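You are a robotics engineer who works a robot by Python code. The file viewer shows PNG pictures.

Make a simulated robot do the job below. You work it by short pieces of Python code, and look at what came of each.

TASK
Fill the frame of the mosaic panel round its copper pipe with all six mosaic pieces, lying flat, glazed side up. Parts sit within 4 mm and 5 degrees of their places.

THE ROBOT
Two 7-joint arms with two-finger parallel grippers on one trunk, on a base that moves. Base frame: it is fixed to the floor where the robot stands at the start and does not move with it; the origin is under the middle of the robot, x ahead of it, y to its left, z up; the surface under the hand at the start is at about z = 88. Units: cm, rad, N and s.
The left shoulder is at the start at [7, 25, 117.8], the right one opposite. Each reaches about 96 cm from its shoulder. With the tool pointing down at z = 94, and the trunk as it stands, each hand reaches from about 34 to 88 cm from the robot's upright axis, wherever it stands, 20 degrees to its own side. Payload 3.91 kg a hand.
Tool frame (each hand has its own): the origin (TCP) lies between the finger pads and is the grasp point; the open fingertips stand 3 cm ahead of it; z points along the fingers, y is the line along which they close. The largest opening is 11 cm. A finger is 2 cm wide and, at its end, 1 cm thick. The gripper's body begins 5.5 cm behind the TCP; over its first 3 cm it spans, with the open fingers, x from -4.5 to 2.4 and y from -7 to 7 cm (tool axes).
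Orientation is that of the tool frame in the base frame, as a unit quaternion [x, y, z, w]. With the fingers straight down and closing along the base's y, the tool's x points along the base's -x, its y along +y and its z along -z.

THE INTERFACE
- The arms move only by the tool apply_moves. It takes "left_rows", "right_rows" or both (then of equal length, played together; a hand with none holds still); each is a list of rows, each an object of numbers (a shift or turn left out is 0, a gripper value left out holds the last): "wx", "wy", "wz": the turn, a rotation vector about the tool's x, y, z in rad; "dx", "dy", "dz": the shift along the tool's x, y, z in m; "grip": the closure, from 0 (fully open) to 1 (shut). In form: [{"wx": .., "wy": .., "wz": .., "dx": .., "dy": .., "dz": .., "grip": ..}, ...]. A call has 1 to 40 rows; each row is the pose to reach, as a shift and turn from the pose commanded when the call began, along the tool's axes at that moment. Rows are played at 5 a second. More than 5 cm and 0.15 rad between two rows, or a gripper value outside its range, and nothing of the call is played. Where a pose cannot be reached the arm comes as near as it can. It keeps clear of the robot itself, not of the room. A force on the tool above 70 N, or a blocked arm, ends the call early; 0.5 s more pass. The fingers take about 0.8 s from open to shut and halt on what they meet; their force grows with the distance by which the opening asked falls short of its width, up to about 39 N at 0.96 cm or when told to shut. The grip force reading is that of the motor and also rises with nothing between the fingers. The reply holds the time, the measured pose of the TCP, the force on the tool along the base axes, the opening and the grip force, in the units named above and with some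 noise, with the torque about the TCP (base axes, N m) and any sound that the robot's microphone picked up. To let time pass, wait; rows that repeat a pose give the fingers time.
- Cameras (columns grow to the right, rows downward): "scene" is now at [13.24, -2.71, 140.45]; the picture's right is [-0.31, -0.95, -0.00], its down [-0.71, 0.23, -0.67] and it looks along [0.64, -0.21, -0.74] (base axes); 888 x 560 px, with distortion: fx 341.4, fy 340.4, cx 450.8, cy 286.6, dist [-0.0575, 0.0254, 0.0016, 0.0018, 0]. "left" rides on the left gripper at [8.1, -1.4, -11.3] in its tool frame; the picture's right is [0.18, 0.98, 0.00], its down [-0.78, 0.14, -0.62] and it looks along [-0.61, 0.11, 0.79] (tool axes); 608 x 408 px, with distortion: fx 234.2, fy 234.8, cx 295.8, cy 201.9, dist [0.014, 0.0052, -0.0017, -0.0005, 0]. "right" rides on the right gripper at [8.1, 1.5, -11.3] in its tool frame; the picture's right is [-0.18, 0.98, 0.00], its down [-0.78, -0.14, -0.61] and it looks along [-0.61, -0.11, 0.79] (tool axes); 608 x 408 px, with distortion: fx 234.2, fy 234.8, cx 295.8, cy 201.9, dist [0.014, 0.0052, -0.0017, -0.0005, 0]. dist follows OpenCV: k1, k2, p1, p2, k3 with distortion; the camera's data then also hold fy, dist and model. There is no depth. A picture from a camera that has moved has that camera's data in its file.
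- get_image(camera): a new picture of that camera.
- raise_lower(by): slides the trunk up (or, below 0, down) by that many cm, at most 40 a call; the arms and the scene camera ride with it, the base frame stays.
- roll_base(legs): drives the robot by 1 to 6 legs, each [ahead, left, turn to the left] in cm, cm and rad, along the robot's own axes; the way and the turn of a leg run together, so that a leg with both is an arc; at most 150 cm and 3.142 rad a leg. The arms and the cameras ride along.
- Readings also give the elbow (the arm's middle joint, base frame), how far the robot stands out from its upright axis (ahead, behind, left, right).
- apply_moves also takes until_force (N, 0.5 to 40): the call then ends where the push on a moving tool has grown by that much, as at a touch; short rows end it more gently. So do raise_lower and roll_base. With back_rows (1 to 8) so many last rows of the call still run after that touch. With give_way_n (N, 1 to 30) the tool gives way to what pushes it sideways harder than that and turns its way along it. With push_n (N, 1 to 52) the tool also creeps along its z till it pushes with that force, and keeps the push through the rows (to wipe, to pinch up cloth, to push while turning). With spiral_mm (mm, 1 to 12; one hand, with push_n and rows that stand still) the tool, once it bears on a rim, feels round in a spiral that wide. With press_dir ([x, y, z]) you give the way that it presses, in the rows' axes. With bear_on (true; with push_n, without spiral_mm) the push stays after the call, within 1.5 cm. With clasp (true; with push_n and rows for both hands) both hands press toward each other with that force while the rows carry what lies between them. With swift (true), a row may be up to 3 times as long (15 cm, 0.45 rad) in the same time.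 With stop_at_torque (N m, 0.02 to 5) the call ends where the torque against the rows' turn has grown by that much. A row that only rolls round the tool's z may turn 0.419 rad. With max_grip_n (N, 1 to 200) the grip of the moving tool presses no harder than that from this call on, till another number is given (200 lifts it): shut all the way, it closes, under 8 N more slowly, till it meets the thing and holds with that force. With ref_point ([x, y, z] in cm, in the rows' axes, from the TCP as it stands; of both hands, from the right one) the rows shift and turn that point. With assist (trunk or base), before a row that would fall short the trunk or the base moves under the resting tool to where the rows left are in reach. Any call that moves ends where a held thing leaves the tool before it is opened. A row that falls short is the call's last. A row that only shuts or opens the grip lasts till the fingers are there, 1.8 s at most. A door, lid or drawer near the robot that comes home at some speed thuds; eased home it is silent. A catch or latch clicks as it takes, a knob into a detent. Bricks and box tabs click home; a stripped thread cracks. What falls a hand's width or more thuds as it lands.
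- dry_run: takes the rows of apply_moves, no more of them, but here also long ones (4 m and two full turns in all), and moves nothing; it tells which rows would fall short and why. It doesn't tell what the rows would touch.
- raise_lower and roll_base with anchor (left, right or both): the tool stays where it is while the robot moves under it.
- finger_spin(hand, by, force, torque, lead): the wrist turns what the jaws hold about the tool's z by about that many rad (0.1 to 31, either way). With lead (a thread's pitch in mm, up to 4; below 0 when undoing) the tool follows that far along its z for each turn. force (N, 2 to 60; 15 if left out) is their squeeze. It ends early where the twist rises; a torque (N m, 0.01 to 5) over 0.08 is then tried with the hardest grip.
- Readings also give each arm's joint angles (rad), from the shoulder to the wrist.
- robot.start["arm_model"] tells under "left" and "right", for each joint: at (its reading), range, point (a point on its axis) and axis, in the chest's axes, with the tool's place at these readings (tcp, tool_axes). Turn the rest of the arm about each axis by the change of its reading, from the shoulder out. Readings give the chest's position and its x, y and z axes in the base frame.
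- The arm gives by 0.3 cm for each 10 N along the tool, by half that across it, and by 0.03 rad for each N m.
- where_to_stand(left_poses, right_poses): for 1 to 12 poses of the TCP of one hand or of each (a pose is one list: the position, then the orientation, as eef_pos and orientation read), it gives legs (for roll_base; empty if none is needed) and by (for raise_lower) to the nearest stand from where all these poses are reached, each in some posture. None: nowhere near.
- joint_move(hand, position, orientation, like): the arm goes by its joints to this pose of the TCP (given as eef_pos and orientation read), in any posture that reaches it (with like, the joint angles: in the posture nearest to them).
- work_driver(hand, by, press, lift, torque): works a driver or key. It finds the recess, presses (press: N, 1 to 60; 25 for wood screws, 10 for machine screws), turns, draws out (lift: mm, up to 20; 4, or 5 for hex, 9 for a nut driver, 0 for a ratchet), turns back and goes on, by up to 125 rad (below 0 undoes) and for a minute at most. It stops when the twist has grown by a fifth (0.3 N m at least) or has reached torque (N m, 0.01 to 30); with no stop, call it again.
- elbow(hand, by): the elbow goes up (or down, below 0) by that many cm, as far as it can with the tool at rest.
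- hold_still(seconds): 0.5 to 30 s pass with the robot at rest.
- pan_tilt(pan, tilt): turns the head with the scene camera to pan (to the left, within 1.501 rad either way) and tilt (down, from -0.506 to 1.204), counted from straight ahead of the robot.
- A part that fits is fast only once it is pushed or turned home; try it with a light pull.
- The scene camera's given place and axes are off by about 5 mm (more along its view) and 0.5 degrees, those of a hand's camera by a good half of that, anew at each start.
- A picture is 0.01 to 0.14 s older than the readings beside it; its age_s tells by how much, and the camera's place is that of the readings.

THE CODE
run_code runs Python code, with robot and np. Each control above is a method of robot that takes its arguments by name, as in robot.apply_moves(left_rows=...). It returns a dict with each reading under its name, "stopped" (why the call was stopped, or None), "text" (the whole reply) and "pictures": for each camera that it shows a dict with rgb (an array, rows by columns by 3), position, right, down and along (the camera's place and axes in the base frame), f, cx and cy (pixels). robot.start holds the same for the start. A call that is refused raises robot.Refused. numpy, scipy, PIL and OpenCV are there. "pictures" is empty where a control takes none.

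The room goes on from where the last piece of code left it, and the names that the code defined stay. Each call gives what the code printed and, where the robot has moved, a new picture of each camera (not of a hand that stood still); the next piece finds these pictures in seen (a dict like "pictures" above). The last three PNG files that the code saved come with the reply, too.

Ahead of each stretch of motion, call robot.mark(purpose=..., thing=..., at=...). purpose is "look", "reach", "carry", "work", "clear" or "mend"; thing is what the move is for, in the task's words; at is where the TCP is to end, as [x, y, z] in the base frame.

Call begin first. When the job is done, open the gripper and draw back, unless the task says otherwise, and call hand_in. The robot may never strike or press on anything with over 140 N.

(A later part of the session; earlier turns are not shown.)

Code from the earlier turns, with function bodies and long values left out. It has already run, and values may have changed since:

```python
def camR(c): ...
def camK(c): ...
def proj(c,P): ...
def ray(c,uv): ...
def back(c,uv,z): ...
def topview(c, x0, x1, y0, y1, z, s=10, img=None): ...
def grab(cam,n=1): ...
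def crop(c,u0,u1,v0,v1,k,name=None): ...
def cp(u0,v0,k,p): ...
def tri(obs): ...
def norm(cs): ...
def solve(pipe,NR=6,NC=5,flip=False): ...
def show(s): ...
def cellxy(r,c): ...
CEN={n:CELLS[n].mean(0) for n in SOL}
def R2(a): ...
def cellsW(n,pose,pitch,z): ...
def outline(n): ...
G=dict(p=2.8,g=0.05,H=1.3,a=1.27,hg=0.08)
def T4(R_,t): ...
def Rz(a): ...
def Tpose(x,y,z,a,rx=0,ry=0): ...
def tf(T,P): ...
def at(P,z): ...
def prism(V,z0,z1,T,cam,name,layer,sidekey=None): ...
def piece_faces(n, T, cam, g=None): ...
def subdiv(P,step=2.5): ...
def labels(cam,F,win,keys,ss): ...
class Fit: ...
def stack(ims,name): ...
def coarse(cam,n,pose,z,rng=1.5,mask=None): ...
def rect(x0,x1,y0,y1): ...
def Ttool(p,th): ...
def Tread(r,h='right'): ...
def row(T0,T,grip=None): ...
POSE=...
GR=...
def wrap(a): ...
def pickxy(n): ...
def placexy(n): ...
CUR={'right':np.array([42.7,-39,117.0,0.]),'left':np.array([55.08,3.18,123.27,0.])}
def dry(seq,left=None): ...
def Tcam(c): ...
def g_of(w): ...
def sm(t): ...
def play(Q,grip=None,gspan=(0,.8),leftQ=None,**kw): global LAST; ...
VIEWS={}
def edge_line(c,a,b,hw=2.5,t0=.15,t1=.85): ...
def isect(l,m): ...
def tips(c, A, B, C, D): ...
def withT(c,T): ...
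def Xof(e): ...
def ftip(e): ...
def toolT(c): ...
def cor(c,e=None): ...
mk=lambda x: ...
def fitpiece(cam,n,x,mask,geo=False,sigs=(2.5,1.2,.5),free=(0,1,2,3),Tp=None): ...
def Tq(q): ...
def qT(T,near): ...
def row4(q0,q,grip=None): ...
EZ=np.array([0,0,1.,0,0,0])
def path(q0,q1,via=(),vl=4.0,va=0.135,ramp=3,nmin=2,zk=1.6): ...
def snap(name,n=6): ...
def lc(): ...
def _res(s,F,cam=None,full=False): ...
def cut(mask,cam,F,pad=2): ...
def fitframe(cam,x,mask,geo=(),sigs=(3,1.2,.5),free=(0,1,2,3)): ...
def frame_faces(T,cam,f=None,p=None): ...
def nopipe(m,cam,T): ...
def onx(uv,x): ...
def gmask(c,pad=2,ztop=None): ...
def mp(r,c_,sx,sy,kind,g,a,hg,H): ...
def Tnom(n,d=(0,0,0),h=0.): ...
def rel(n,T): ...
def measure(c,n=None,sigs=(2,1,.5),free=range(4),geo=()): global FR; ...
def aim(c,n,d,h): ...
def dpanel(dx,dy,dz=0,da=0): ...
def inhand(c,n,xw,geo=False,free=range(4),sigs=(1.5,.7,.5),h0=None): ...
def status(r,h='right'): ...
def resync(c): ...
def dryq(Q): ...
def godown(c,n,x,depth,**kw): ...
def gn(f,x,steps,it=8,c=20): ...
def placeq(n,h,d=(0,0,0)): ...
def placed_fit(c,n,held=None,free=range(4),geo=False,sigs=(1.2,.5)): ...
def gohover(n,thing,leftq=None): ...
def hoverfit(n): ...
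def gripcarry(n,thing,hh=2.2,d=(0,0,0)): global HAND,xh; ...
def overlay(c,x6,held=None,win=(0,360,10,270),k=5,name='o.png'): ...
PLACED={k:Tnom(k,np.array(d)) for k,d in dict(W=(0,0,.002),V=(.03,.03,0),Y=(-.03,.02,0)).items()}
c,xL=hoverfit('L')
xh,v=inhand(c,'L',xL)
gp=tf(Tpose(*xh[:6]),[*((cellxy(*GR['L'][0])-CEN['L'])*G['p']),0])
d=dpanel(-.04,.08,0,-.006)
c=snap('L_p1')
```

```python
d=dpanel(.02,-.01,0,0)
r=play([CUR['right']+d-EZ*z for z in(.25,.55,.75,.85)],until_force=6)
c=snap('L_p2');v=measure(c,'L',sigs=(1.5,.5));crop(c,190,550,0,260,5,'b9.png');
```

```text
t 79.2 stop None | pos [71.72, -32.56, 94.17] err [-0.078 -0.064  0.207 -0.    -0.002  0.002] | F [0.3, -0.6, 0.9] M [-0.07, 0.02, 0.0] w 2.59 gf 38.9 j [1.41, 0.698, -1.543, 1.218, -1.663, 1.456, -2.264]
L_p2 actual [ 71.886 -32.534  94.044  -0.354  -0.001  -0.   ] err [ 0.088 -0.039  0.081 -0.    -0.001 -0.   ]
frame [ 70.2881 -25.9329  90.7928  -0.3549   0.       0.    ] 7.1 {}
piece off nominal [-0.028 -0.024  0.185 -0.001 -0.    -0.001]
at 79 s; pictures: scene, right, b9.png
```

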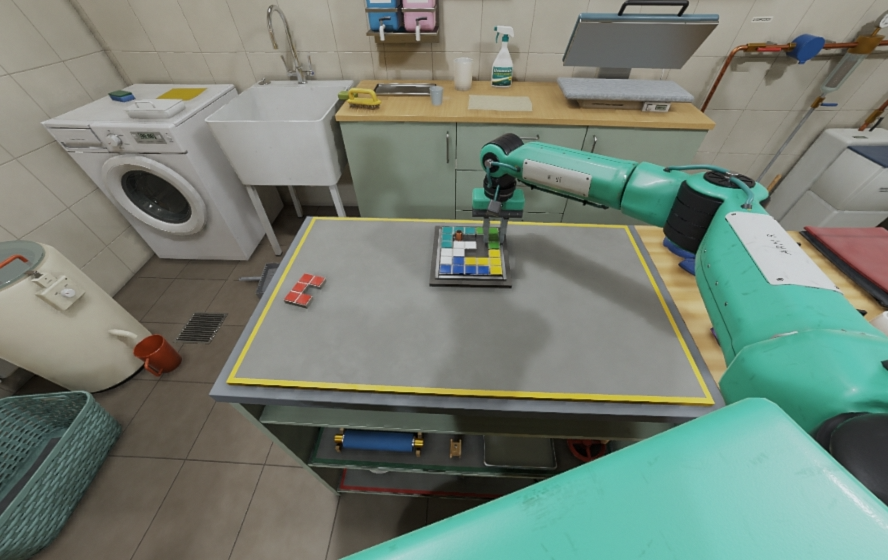

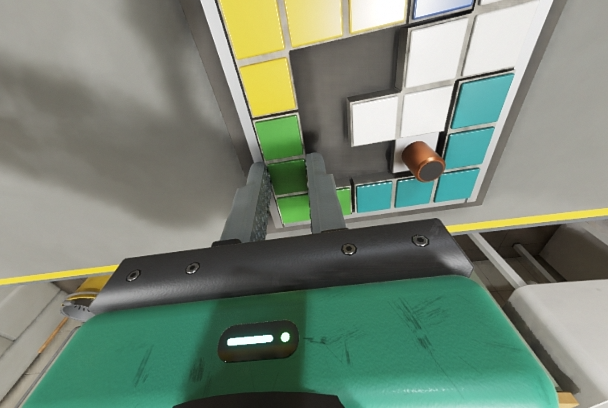

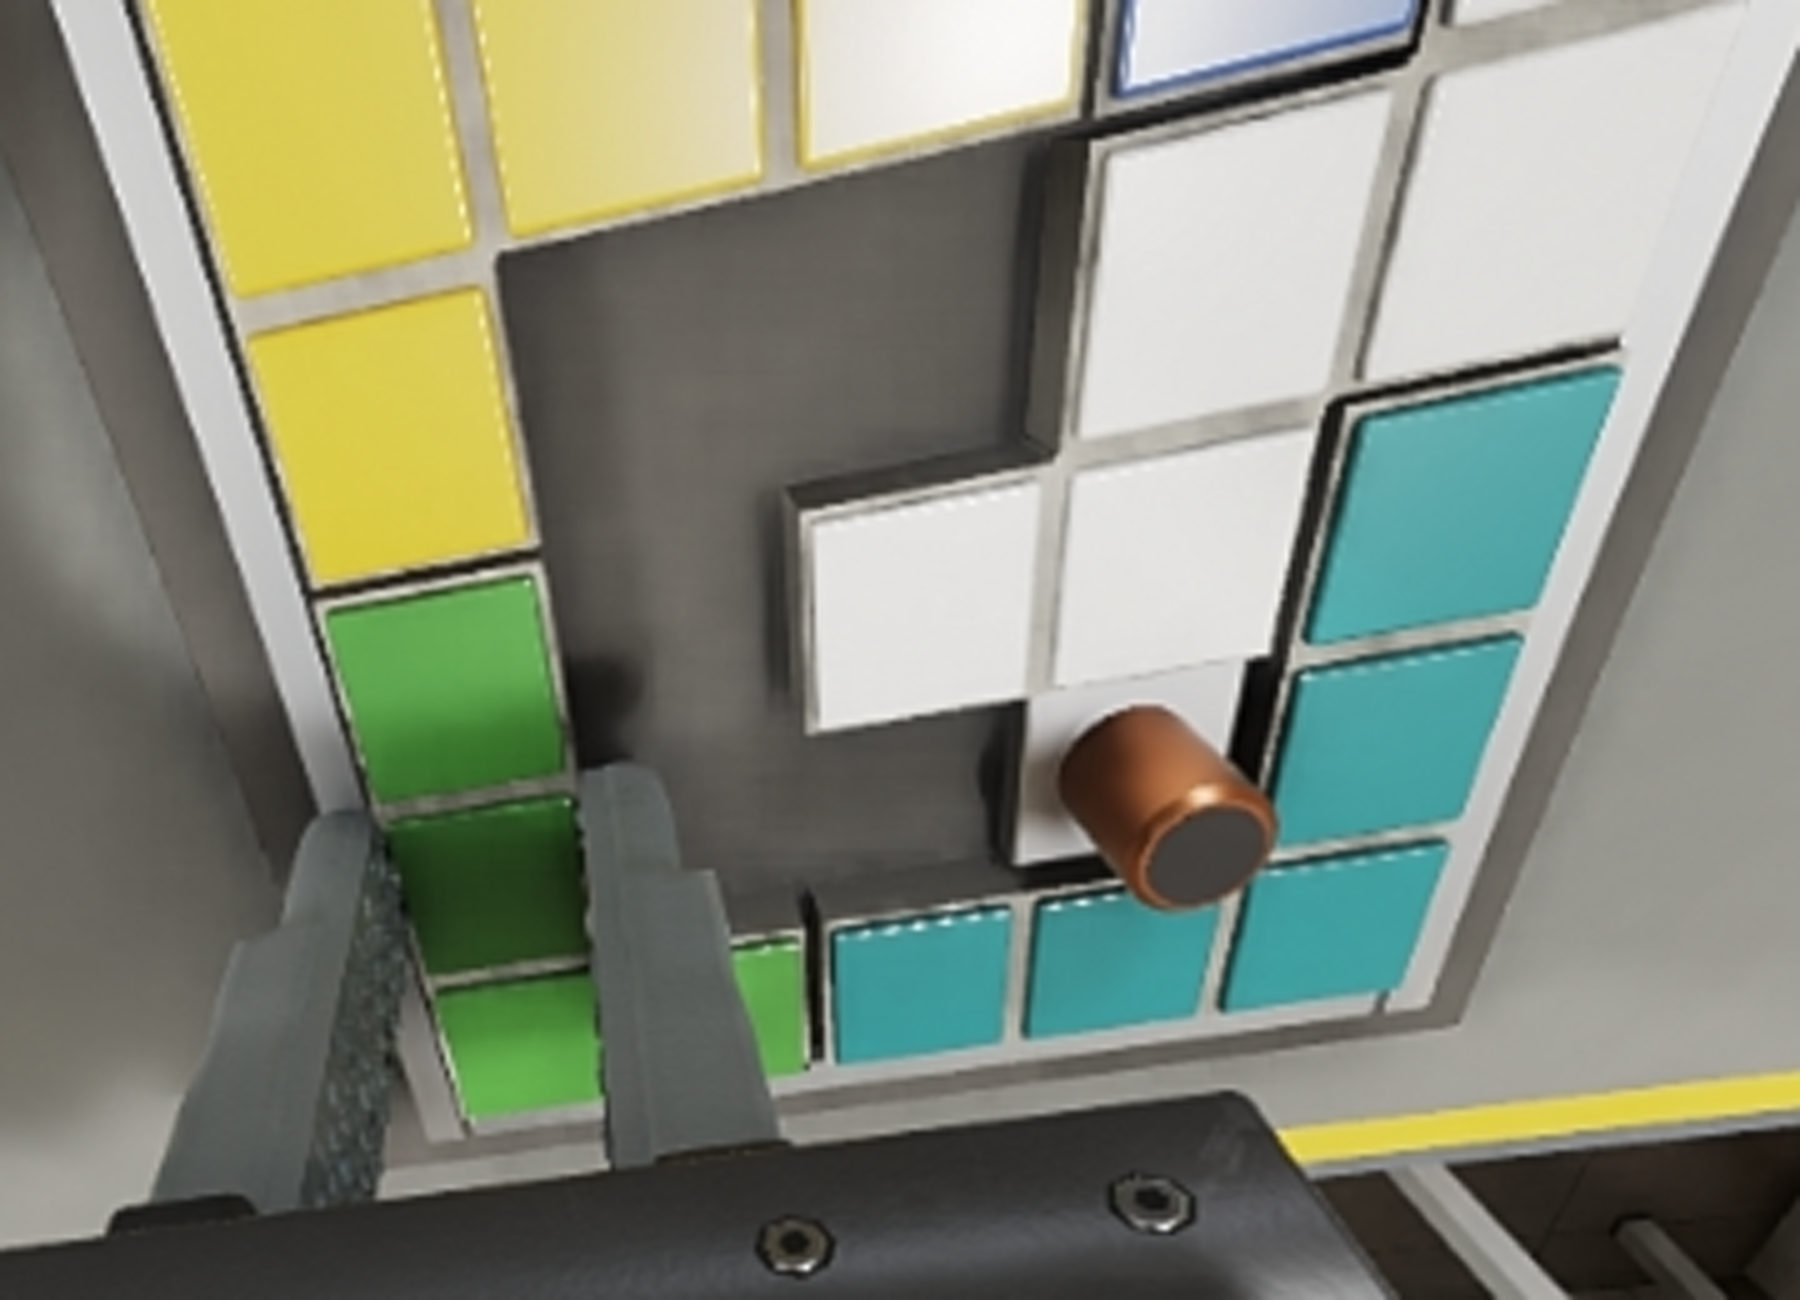

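```python
r=play([CUR['right']+dpanel(.05,-.05,.03)])
c=snap('L_p3');v=measure(c,'L',sigs=(1.,.5))
robot.mark(purpose='clear',thing='green mosaic piece',at=[float(v) for v in (CUR['right']+EZ*5)[:3]])
r=play([CUR['right']],g_of(3.6),gspan=(0,1))
c=snap('L_p4');PLACED['L']=Tnom('L',np.array([.04,-.05,0]));v=measure(c,sigs=(1.,.5))
for n in 'LWVT': placed_fit(c,n,free=(0,1,3))
overlay(c,c['FR'],win=(170,608,0,260),k=4)
ch=VIEWS['L_h'];p=POSE['U'];x,e,v=fitpiece(cor(ch),'U',[p[0],p[1],90.35,p[2]],gmask(ch),free=(0,1,3),sigs=(3,1.5,.5));print(x.round(3),e);POSE['U']=x[[0,1,3]]
```

```text
t 79.9 stop None | pos [71.74, -32.61, 94.17] err [-0.087 -0.05   0.177  0.002  0.     0.   ] | F [-1.1, 1.4, 2.8] M [-0.05, 0.04, -0.01] w 2.59 gf 38.8 j [1.41, 0.7, -1.541, 1.215, -1.662, 1.456, -2.269]
L_p3 actual [ 71.86  -32.573  94.079  -0.353   0.001   0.001] err [ 0.033 -0.013  0.086  0.001  0.001  0.001]
frame [ 70.2284 -25.9242  90.8252  -0.3542   0.       0.    ] 7.69 {}
piece off nominal [ 0.012 -0.056  0.187  0.     0.001  0.001]
t 80.4 stop None | pos [71.73, -32.61, 94.17] err [-0.097 -0.05   0.177  0.002 -0.002  0.   ] | F [0.4, 0.2, 2.1] M [-0.01, 0.04, -0.03] w 3.57 gf 0.1 j [1.41, 0.7, -1.543, 1.216, -1.662, 1.457, -2.267]
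L_p4 actual [ 71.799 -32.561  94.082  -0.352  -0.001   0.003] err [-0.028 -0.001  0.089  0.002 -0.001  0.003]
frame [ 70.1642 -25.9103  90.8314  -0.3537   0.       0.    ] 8.12 {}
L placed off nominal [ 0.061 -0.058  0.    -0.005  0.    -0.   ]  15.2
W placed off nominal [ 0.051  0.024  0.     0.002  0.    -0.   ]  11.7
V placed off nominal [ 0.093  0.138  0.    -0.001  0.    -0.   ]  16.2
T placed off nominal [ 0.018 -0.06   0.     0.006  0.    -0.   ]  12.6
[70.726 12.696 90.35   2.544  0.     0.     0.07   1.22   1.215  0.19 ] 11.499517298699182
at 80 s; pictures: scene, right, o.png
```

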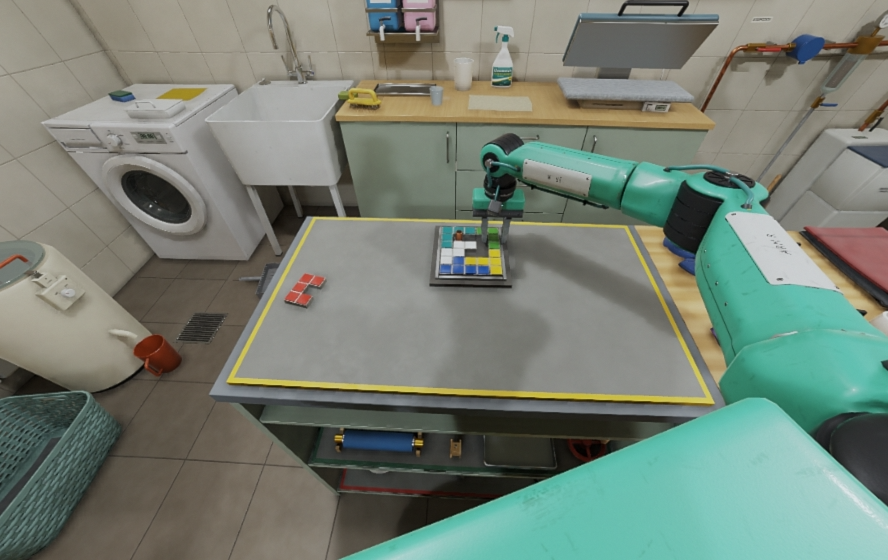

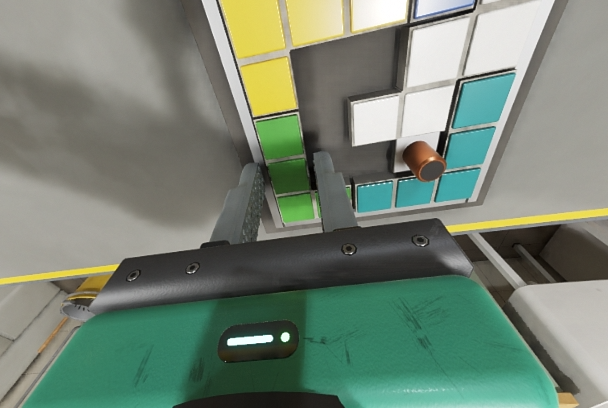

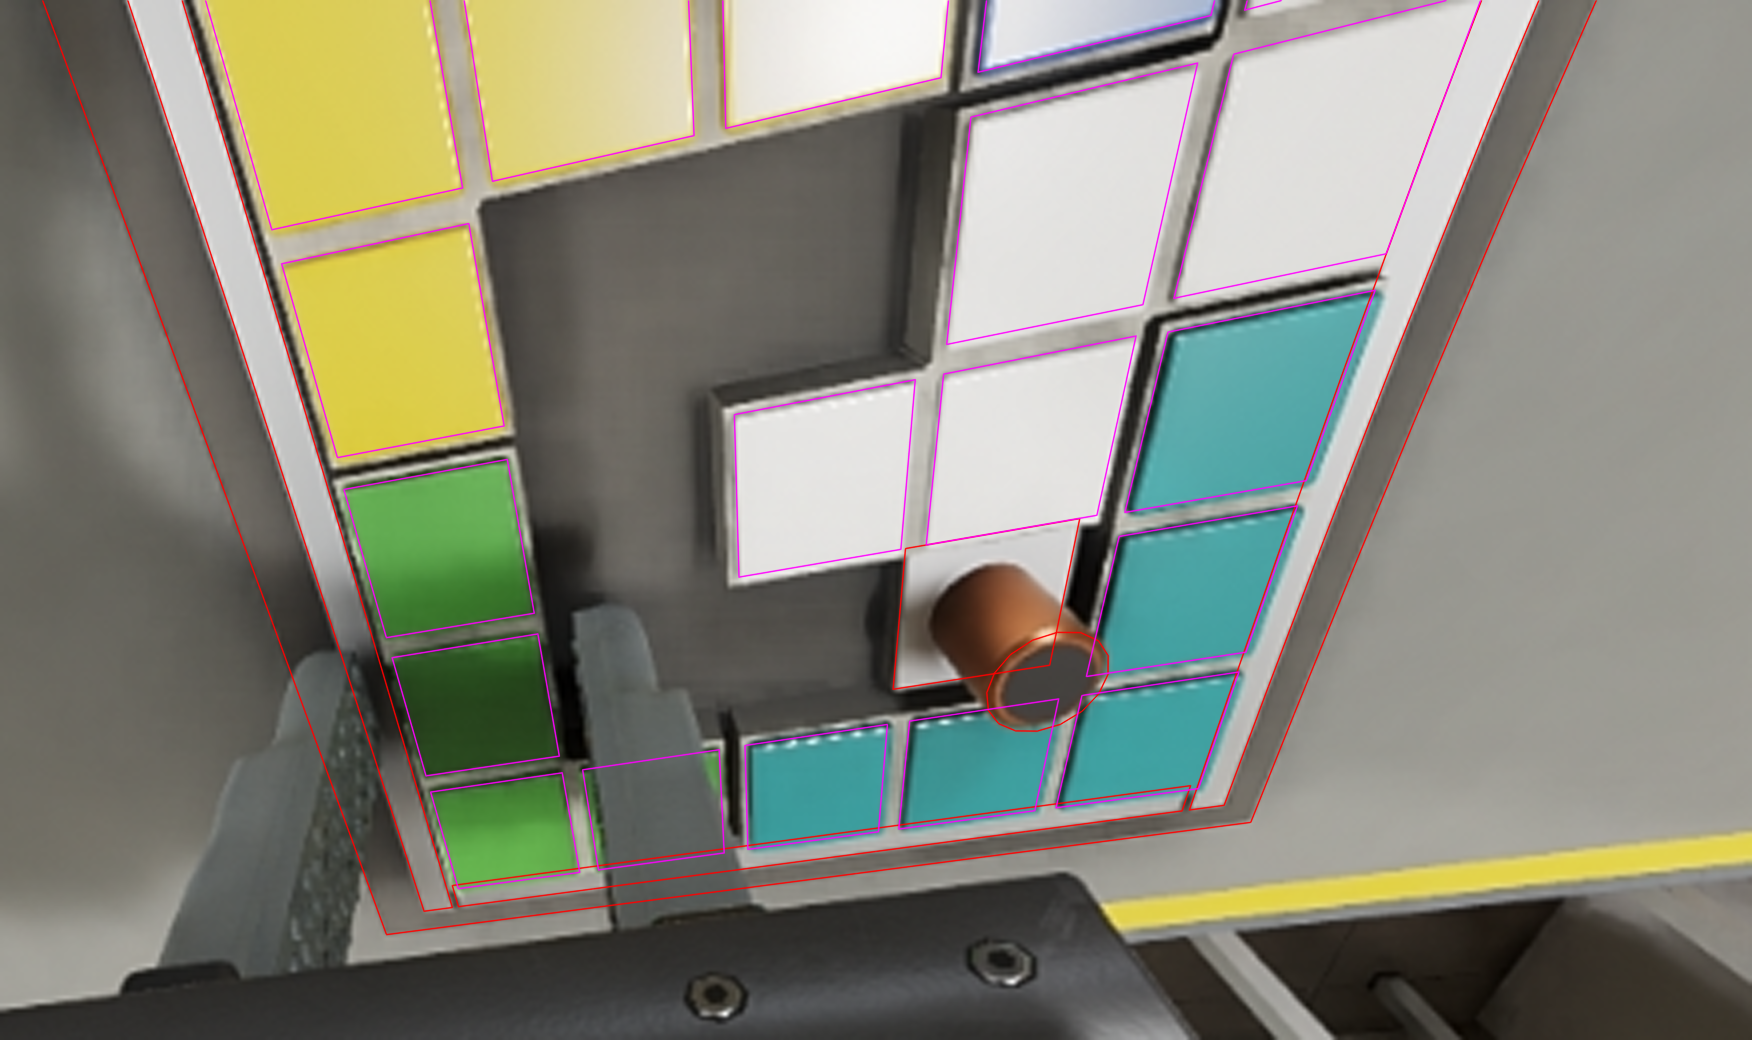

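```python
PLACED={k:Tnom(k,np.array(d)) for k,d in dict(W=(.02,.01,.002),V=(.05,.08,0),Y=(-.03,.02,0),T=(-.03,-.04,.003),L=(.03,-.055,-.002)).items()}
gohover('U','red mosaic piece');c,xU=hoverfit('U')
POSE['U']=xU[[0,1,3]];a,ta=pickxy('U');print(a,ta,dryq([np.array([*a,92.8,ta,0,0])]))
```

```text
[71.36 13.62 96.   -0.6   0.    0.  ]
17 every row is in reach
t 84.5 stop None | pos [71.37, 13.69, 96.07] err [0.014 0.068 0.07  0.001 0.005 0.003] | F [0.1, -0.5, -0.1] M [-0.03, 0.01, -0.02] w 4.58 gf 0.2 j [1.449, -0.262, -1.546, 0.574, -1.681, 1.497, -1.709]
U_h actual [71.62  13.731 96.02  -0.595  0.003  0.003] err [0.264 0.109 0.02  0.003 0.003 0.003]
[70.929 12.674 90.216  2.543  0.     0.     0.07   1.22   1.215  0.19 ] 12.381871911065561
[71.5606278  13.59919153] -0.5990677865750018 every row is in reach
at 85 s; pictures: scene, right, a3.png
```

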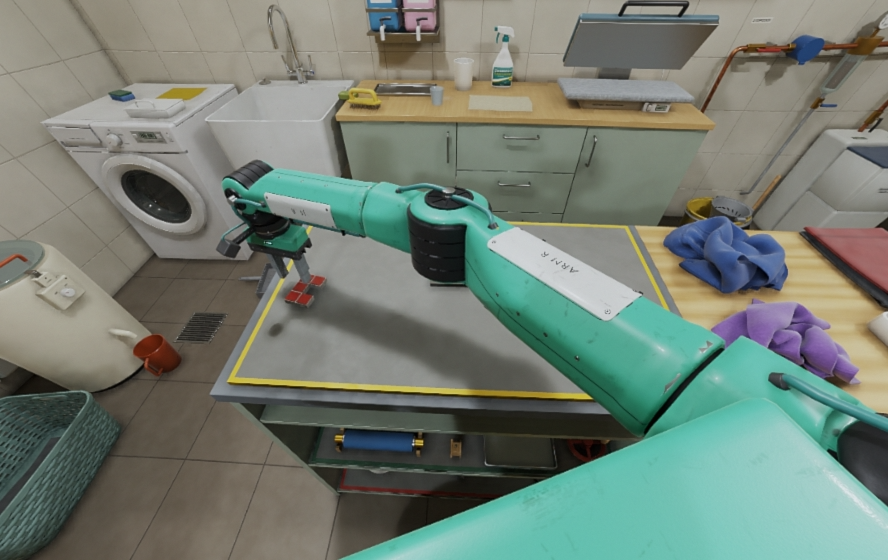

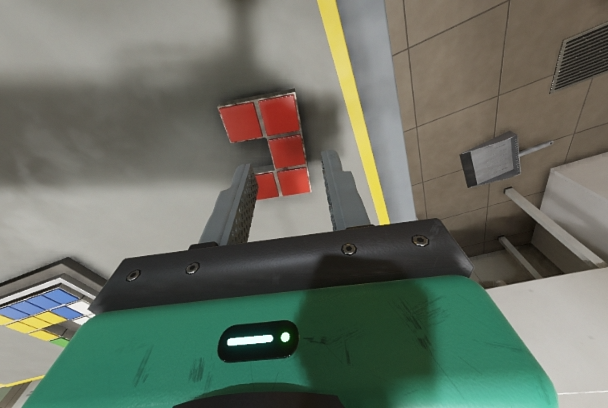

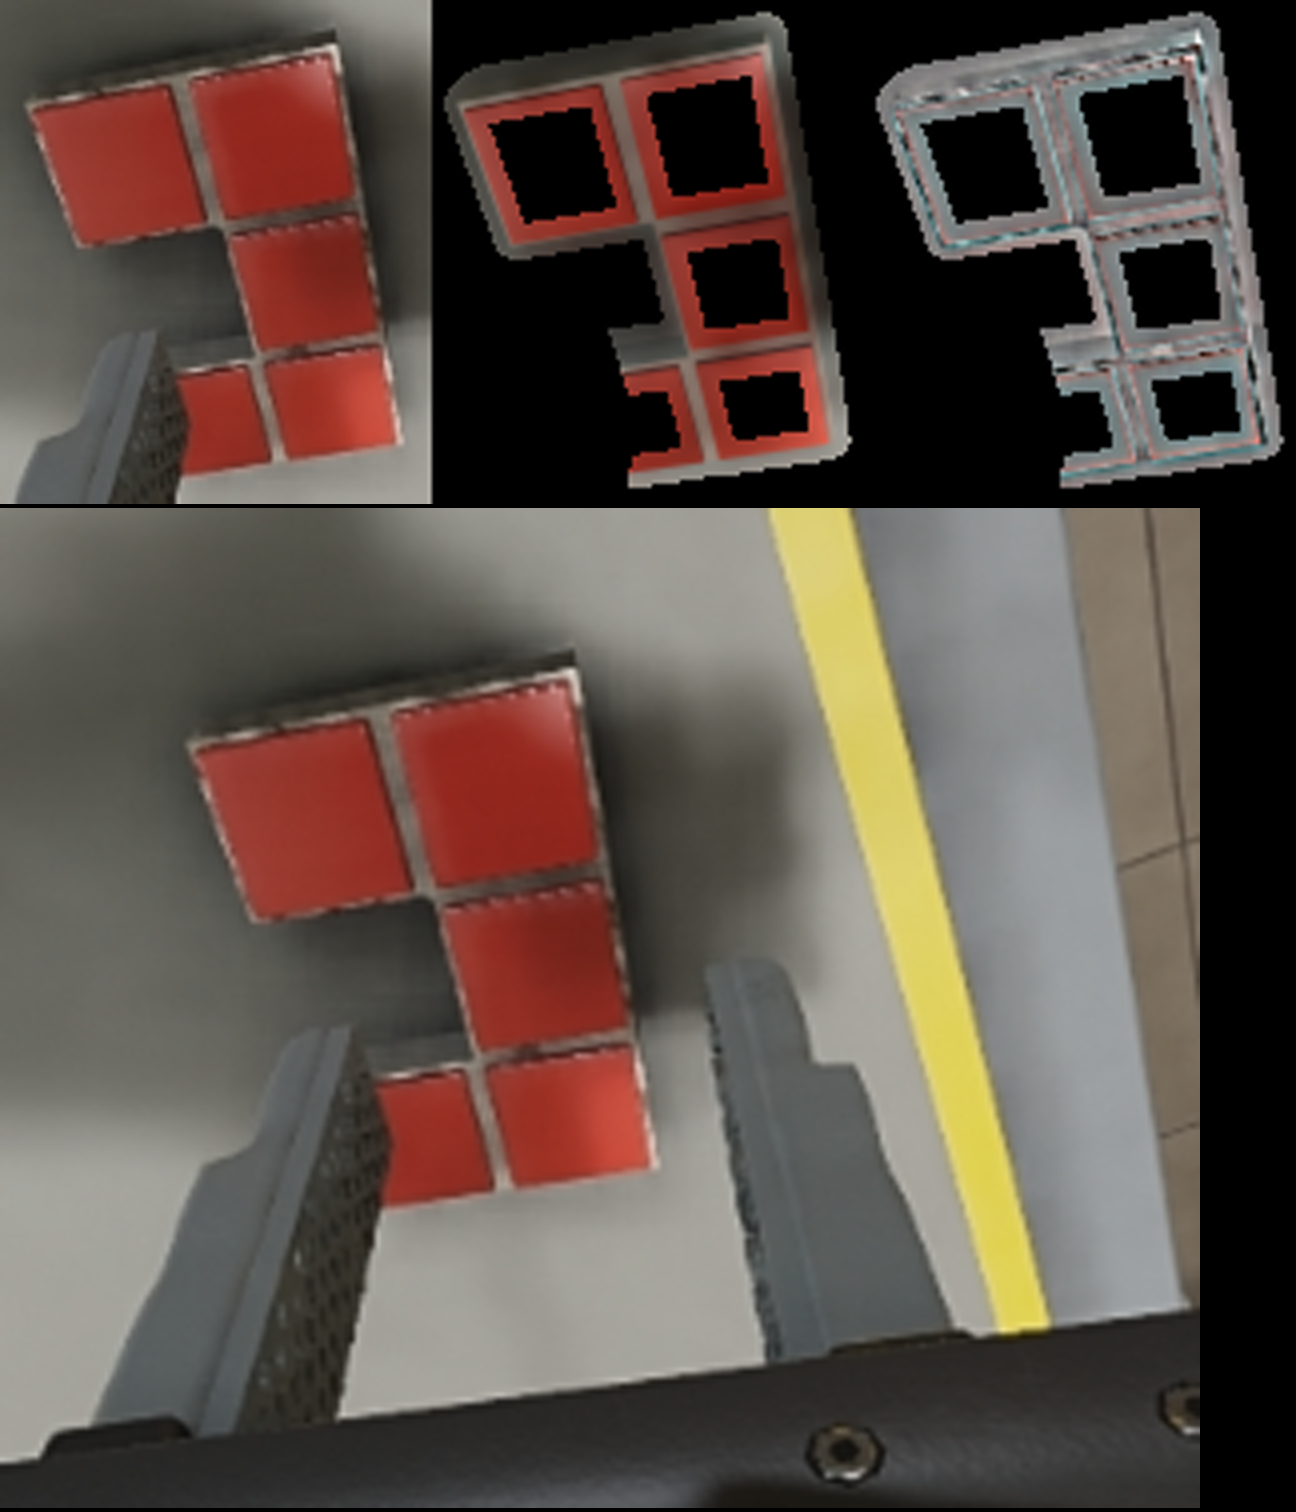

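```python
godown(c,'U',xU,.35,until_force=6)
c=snap('U_g0');xh,v=inhand(c,'U',xU);stack([v],'a5.png');crop(c,180,420,60,260,5,'b9.png');
```

```text
delta [-0.06  -0.132 -3.153 -0.007 -0.002 -0.002]
t 86.3 stop None | pos [71.49, 13.61, 93.07] err [0.193 0.12  0.223 0.002 0.003 0.005] | F [-0.5, 0.8, -0.5] M [0.02, 0.01, -0.02] w 4.58 gf 0.0 j [1.408, -0.279, -1.564, 0.531, -1.693, 1.459, -1.723]
U_g0 actual [71.492 13.624 92.962 -0.603  0.002  0.006] err [0.196 0.134 0.116 0.001 0.004 0.008]
in hand [ 0.064 -1.201 -2.751 -3.136  0.     0.     0.07   1.22   1.215  0.19 ] 14.8 grasp pt [ 0.058 -0.081 -2.751]
at 86 s; pictures: scene, right, a5.png, b9.png
```

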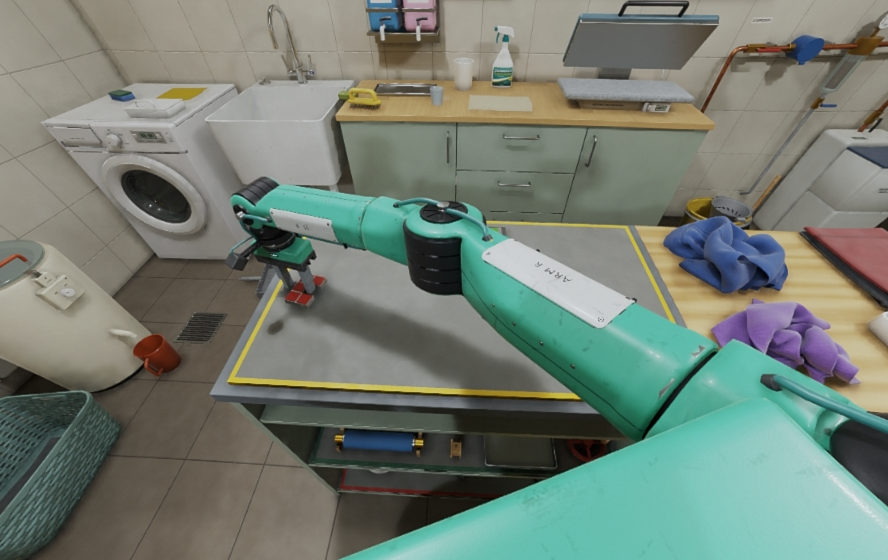

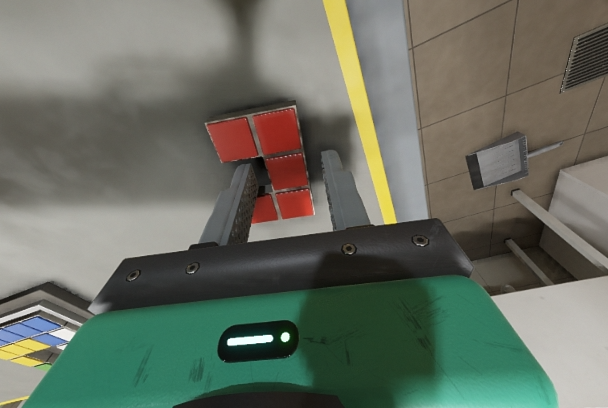

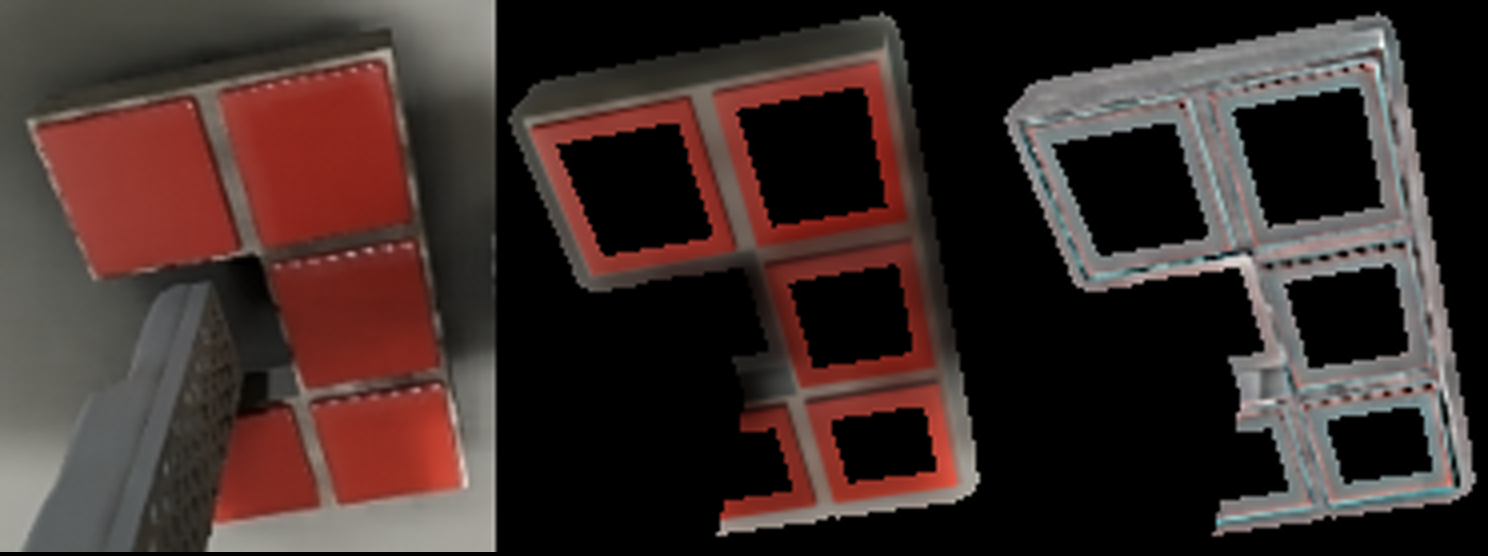

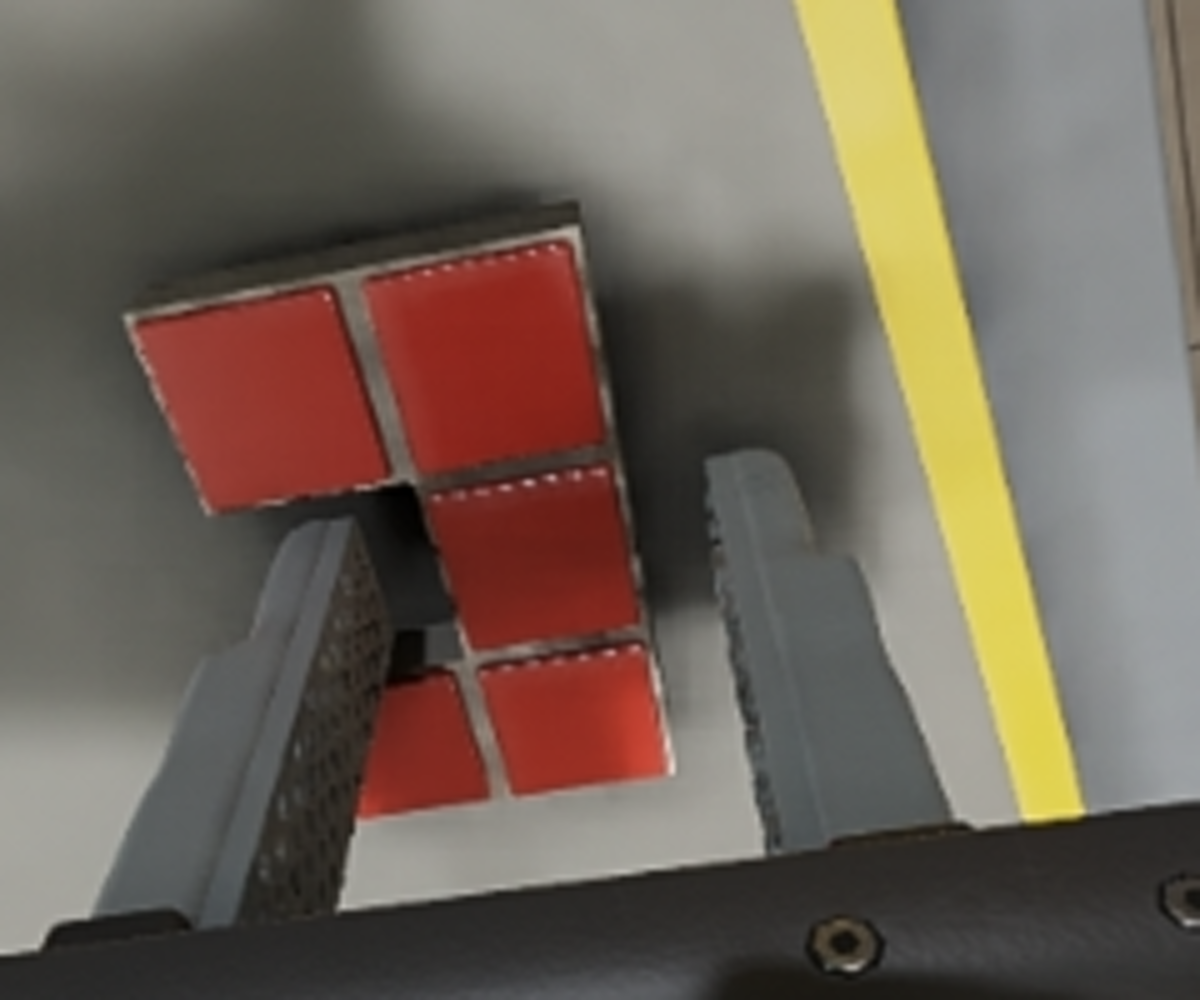

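```python
r=play([CUR['right']-EZ*.2])
c=snap('U_g0b');xh,v=inhand(c,'U',xU);assert -2.66<xh[2]<-2.35
FR=np.array([69.95,-25.95,90.85,-.354])
c=gripcarry('U','red mosaic piece',hh=3.6)
overlay(c,c['FR'],'U',win=(80,520,0,260),k=4)
```

```text
t 86.8 stop None | pos [71.48, 13.51, 92.68] err [0.183 0.02  0.033 0.002 0.005 0.005] | F [0.2, -1.1, -0.2] M [-0.03, 0.01, 0.01] w 4.58 gf 0.0 j [1.405, -0.276, -1.566, 0.534, -1.695, 1.456, -1.721]
U_g0b actual [71.628 13.574 92.781 -0.601  0.003  0.004] err [0.332 0.084 0.134 0.003 0.004 0.005]
in hand [-0.013 -1.097 -2.509 -3.136  0.     0.     0.07   1.22   1.215  0.19 ] 14.5 grasp pt [-0.019  0.023 -2.509]
t 87.6 stop None | pos [71.34, 13.63, 92.88] err [ 0.043  0.14   0.233  0.004  0.001 -0.002] | F [-0.3, 0.3, 0.4] M [0.05, -0.07, 0.01] w 2.57 gf 39.1 j [1.405, -0.272, -1.569, 0.546, -1.698, 1.454, -1.714]
U_g1 actual [71.444 13.564 92.9   -0.603 -0.001 -0.003] err [ 0.147  0.074  0.254  0.002  0.001 -0.001]
in hand [ 0.028 -1.165 -2.65  -3.137  0.     0.     0.07   1.22   1.215  0.19 ] 13.2 grasp pt [ 0.023 -0.045 -2.65 ]
[ 70.3  -29.11  97.63  -3.5    0.     0.  ]
26 every row is in reach
t 93.8 stop None | pos [70.12, -29.03, 97.58] err [-0.179  0.082 -0.05  -0.004 -0.001  0.004] | F [-0.1, -0.6, -1.3] M [0.0, -0.03, 0.0] w 2.57 gf 38.8 j [1.401, 0.696, -1.44, 1.33, -1.703, 1.56, 0.988]
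U_p0 actual [ 69.957 -29.231  97.731  -3.503  -0.003   0.001] err [-0.342 -0.119  0.101 -0.003 -0.003  0.001]
in hand [ 0.01  -1.16  -2.614 -3.14   0.     0.     0.07   1.22   1.215  0.19 ] 19.0 grasp pt [ 0.008 -0.04  -2.614]
frame [ 69.8362 -26.0182  90.9565  -0.3534   0.       0.    ] 9.21 {}
piece off nominal [-0.184 -0.139  3.609 -0.005 -0.004 -0.   ]
at 94 s; pictures: scene, right, a8.png, b9.png, o.png
```

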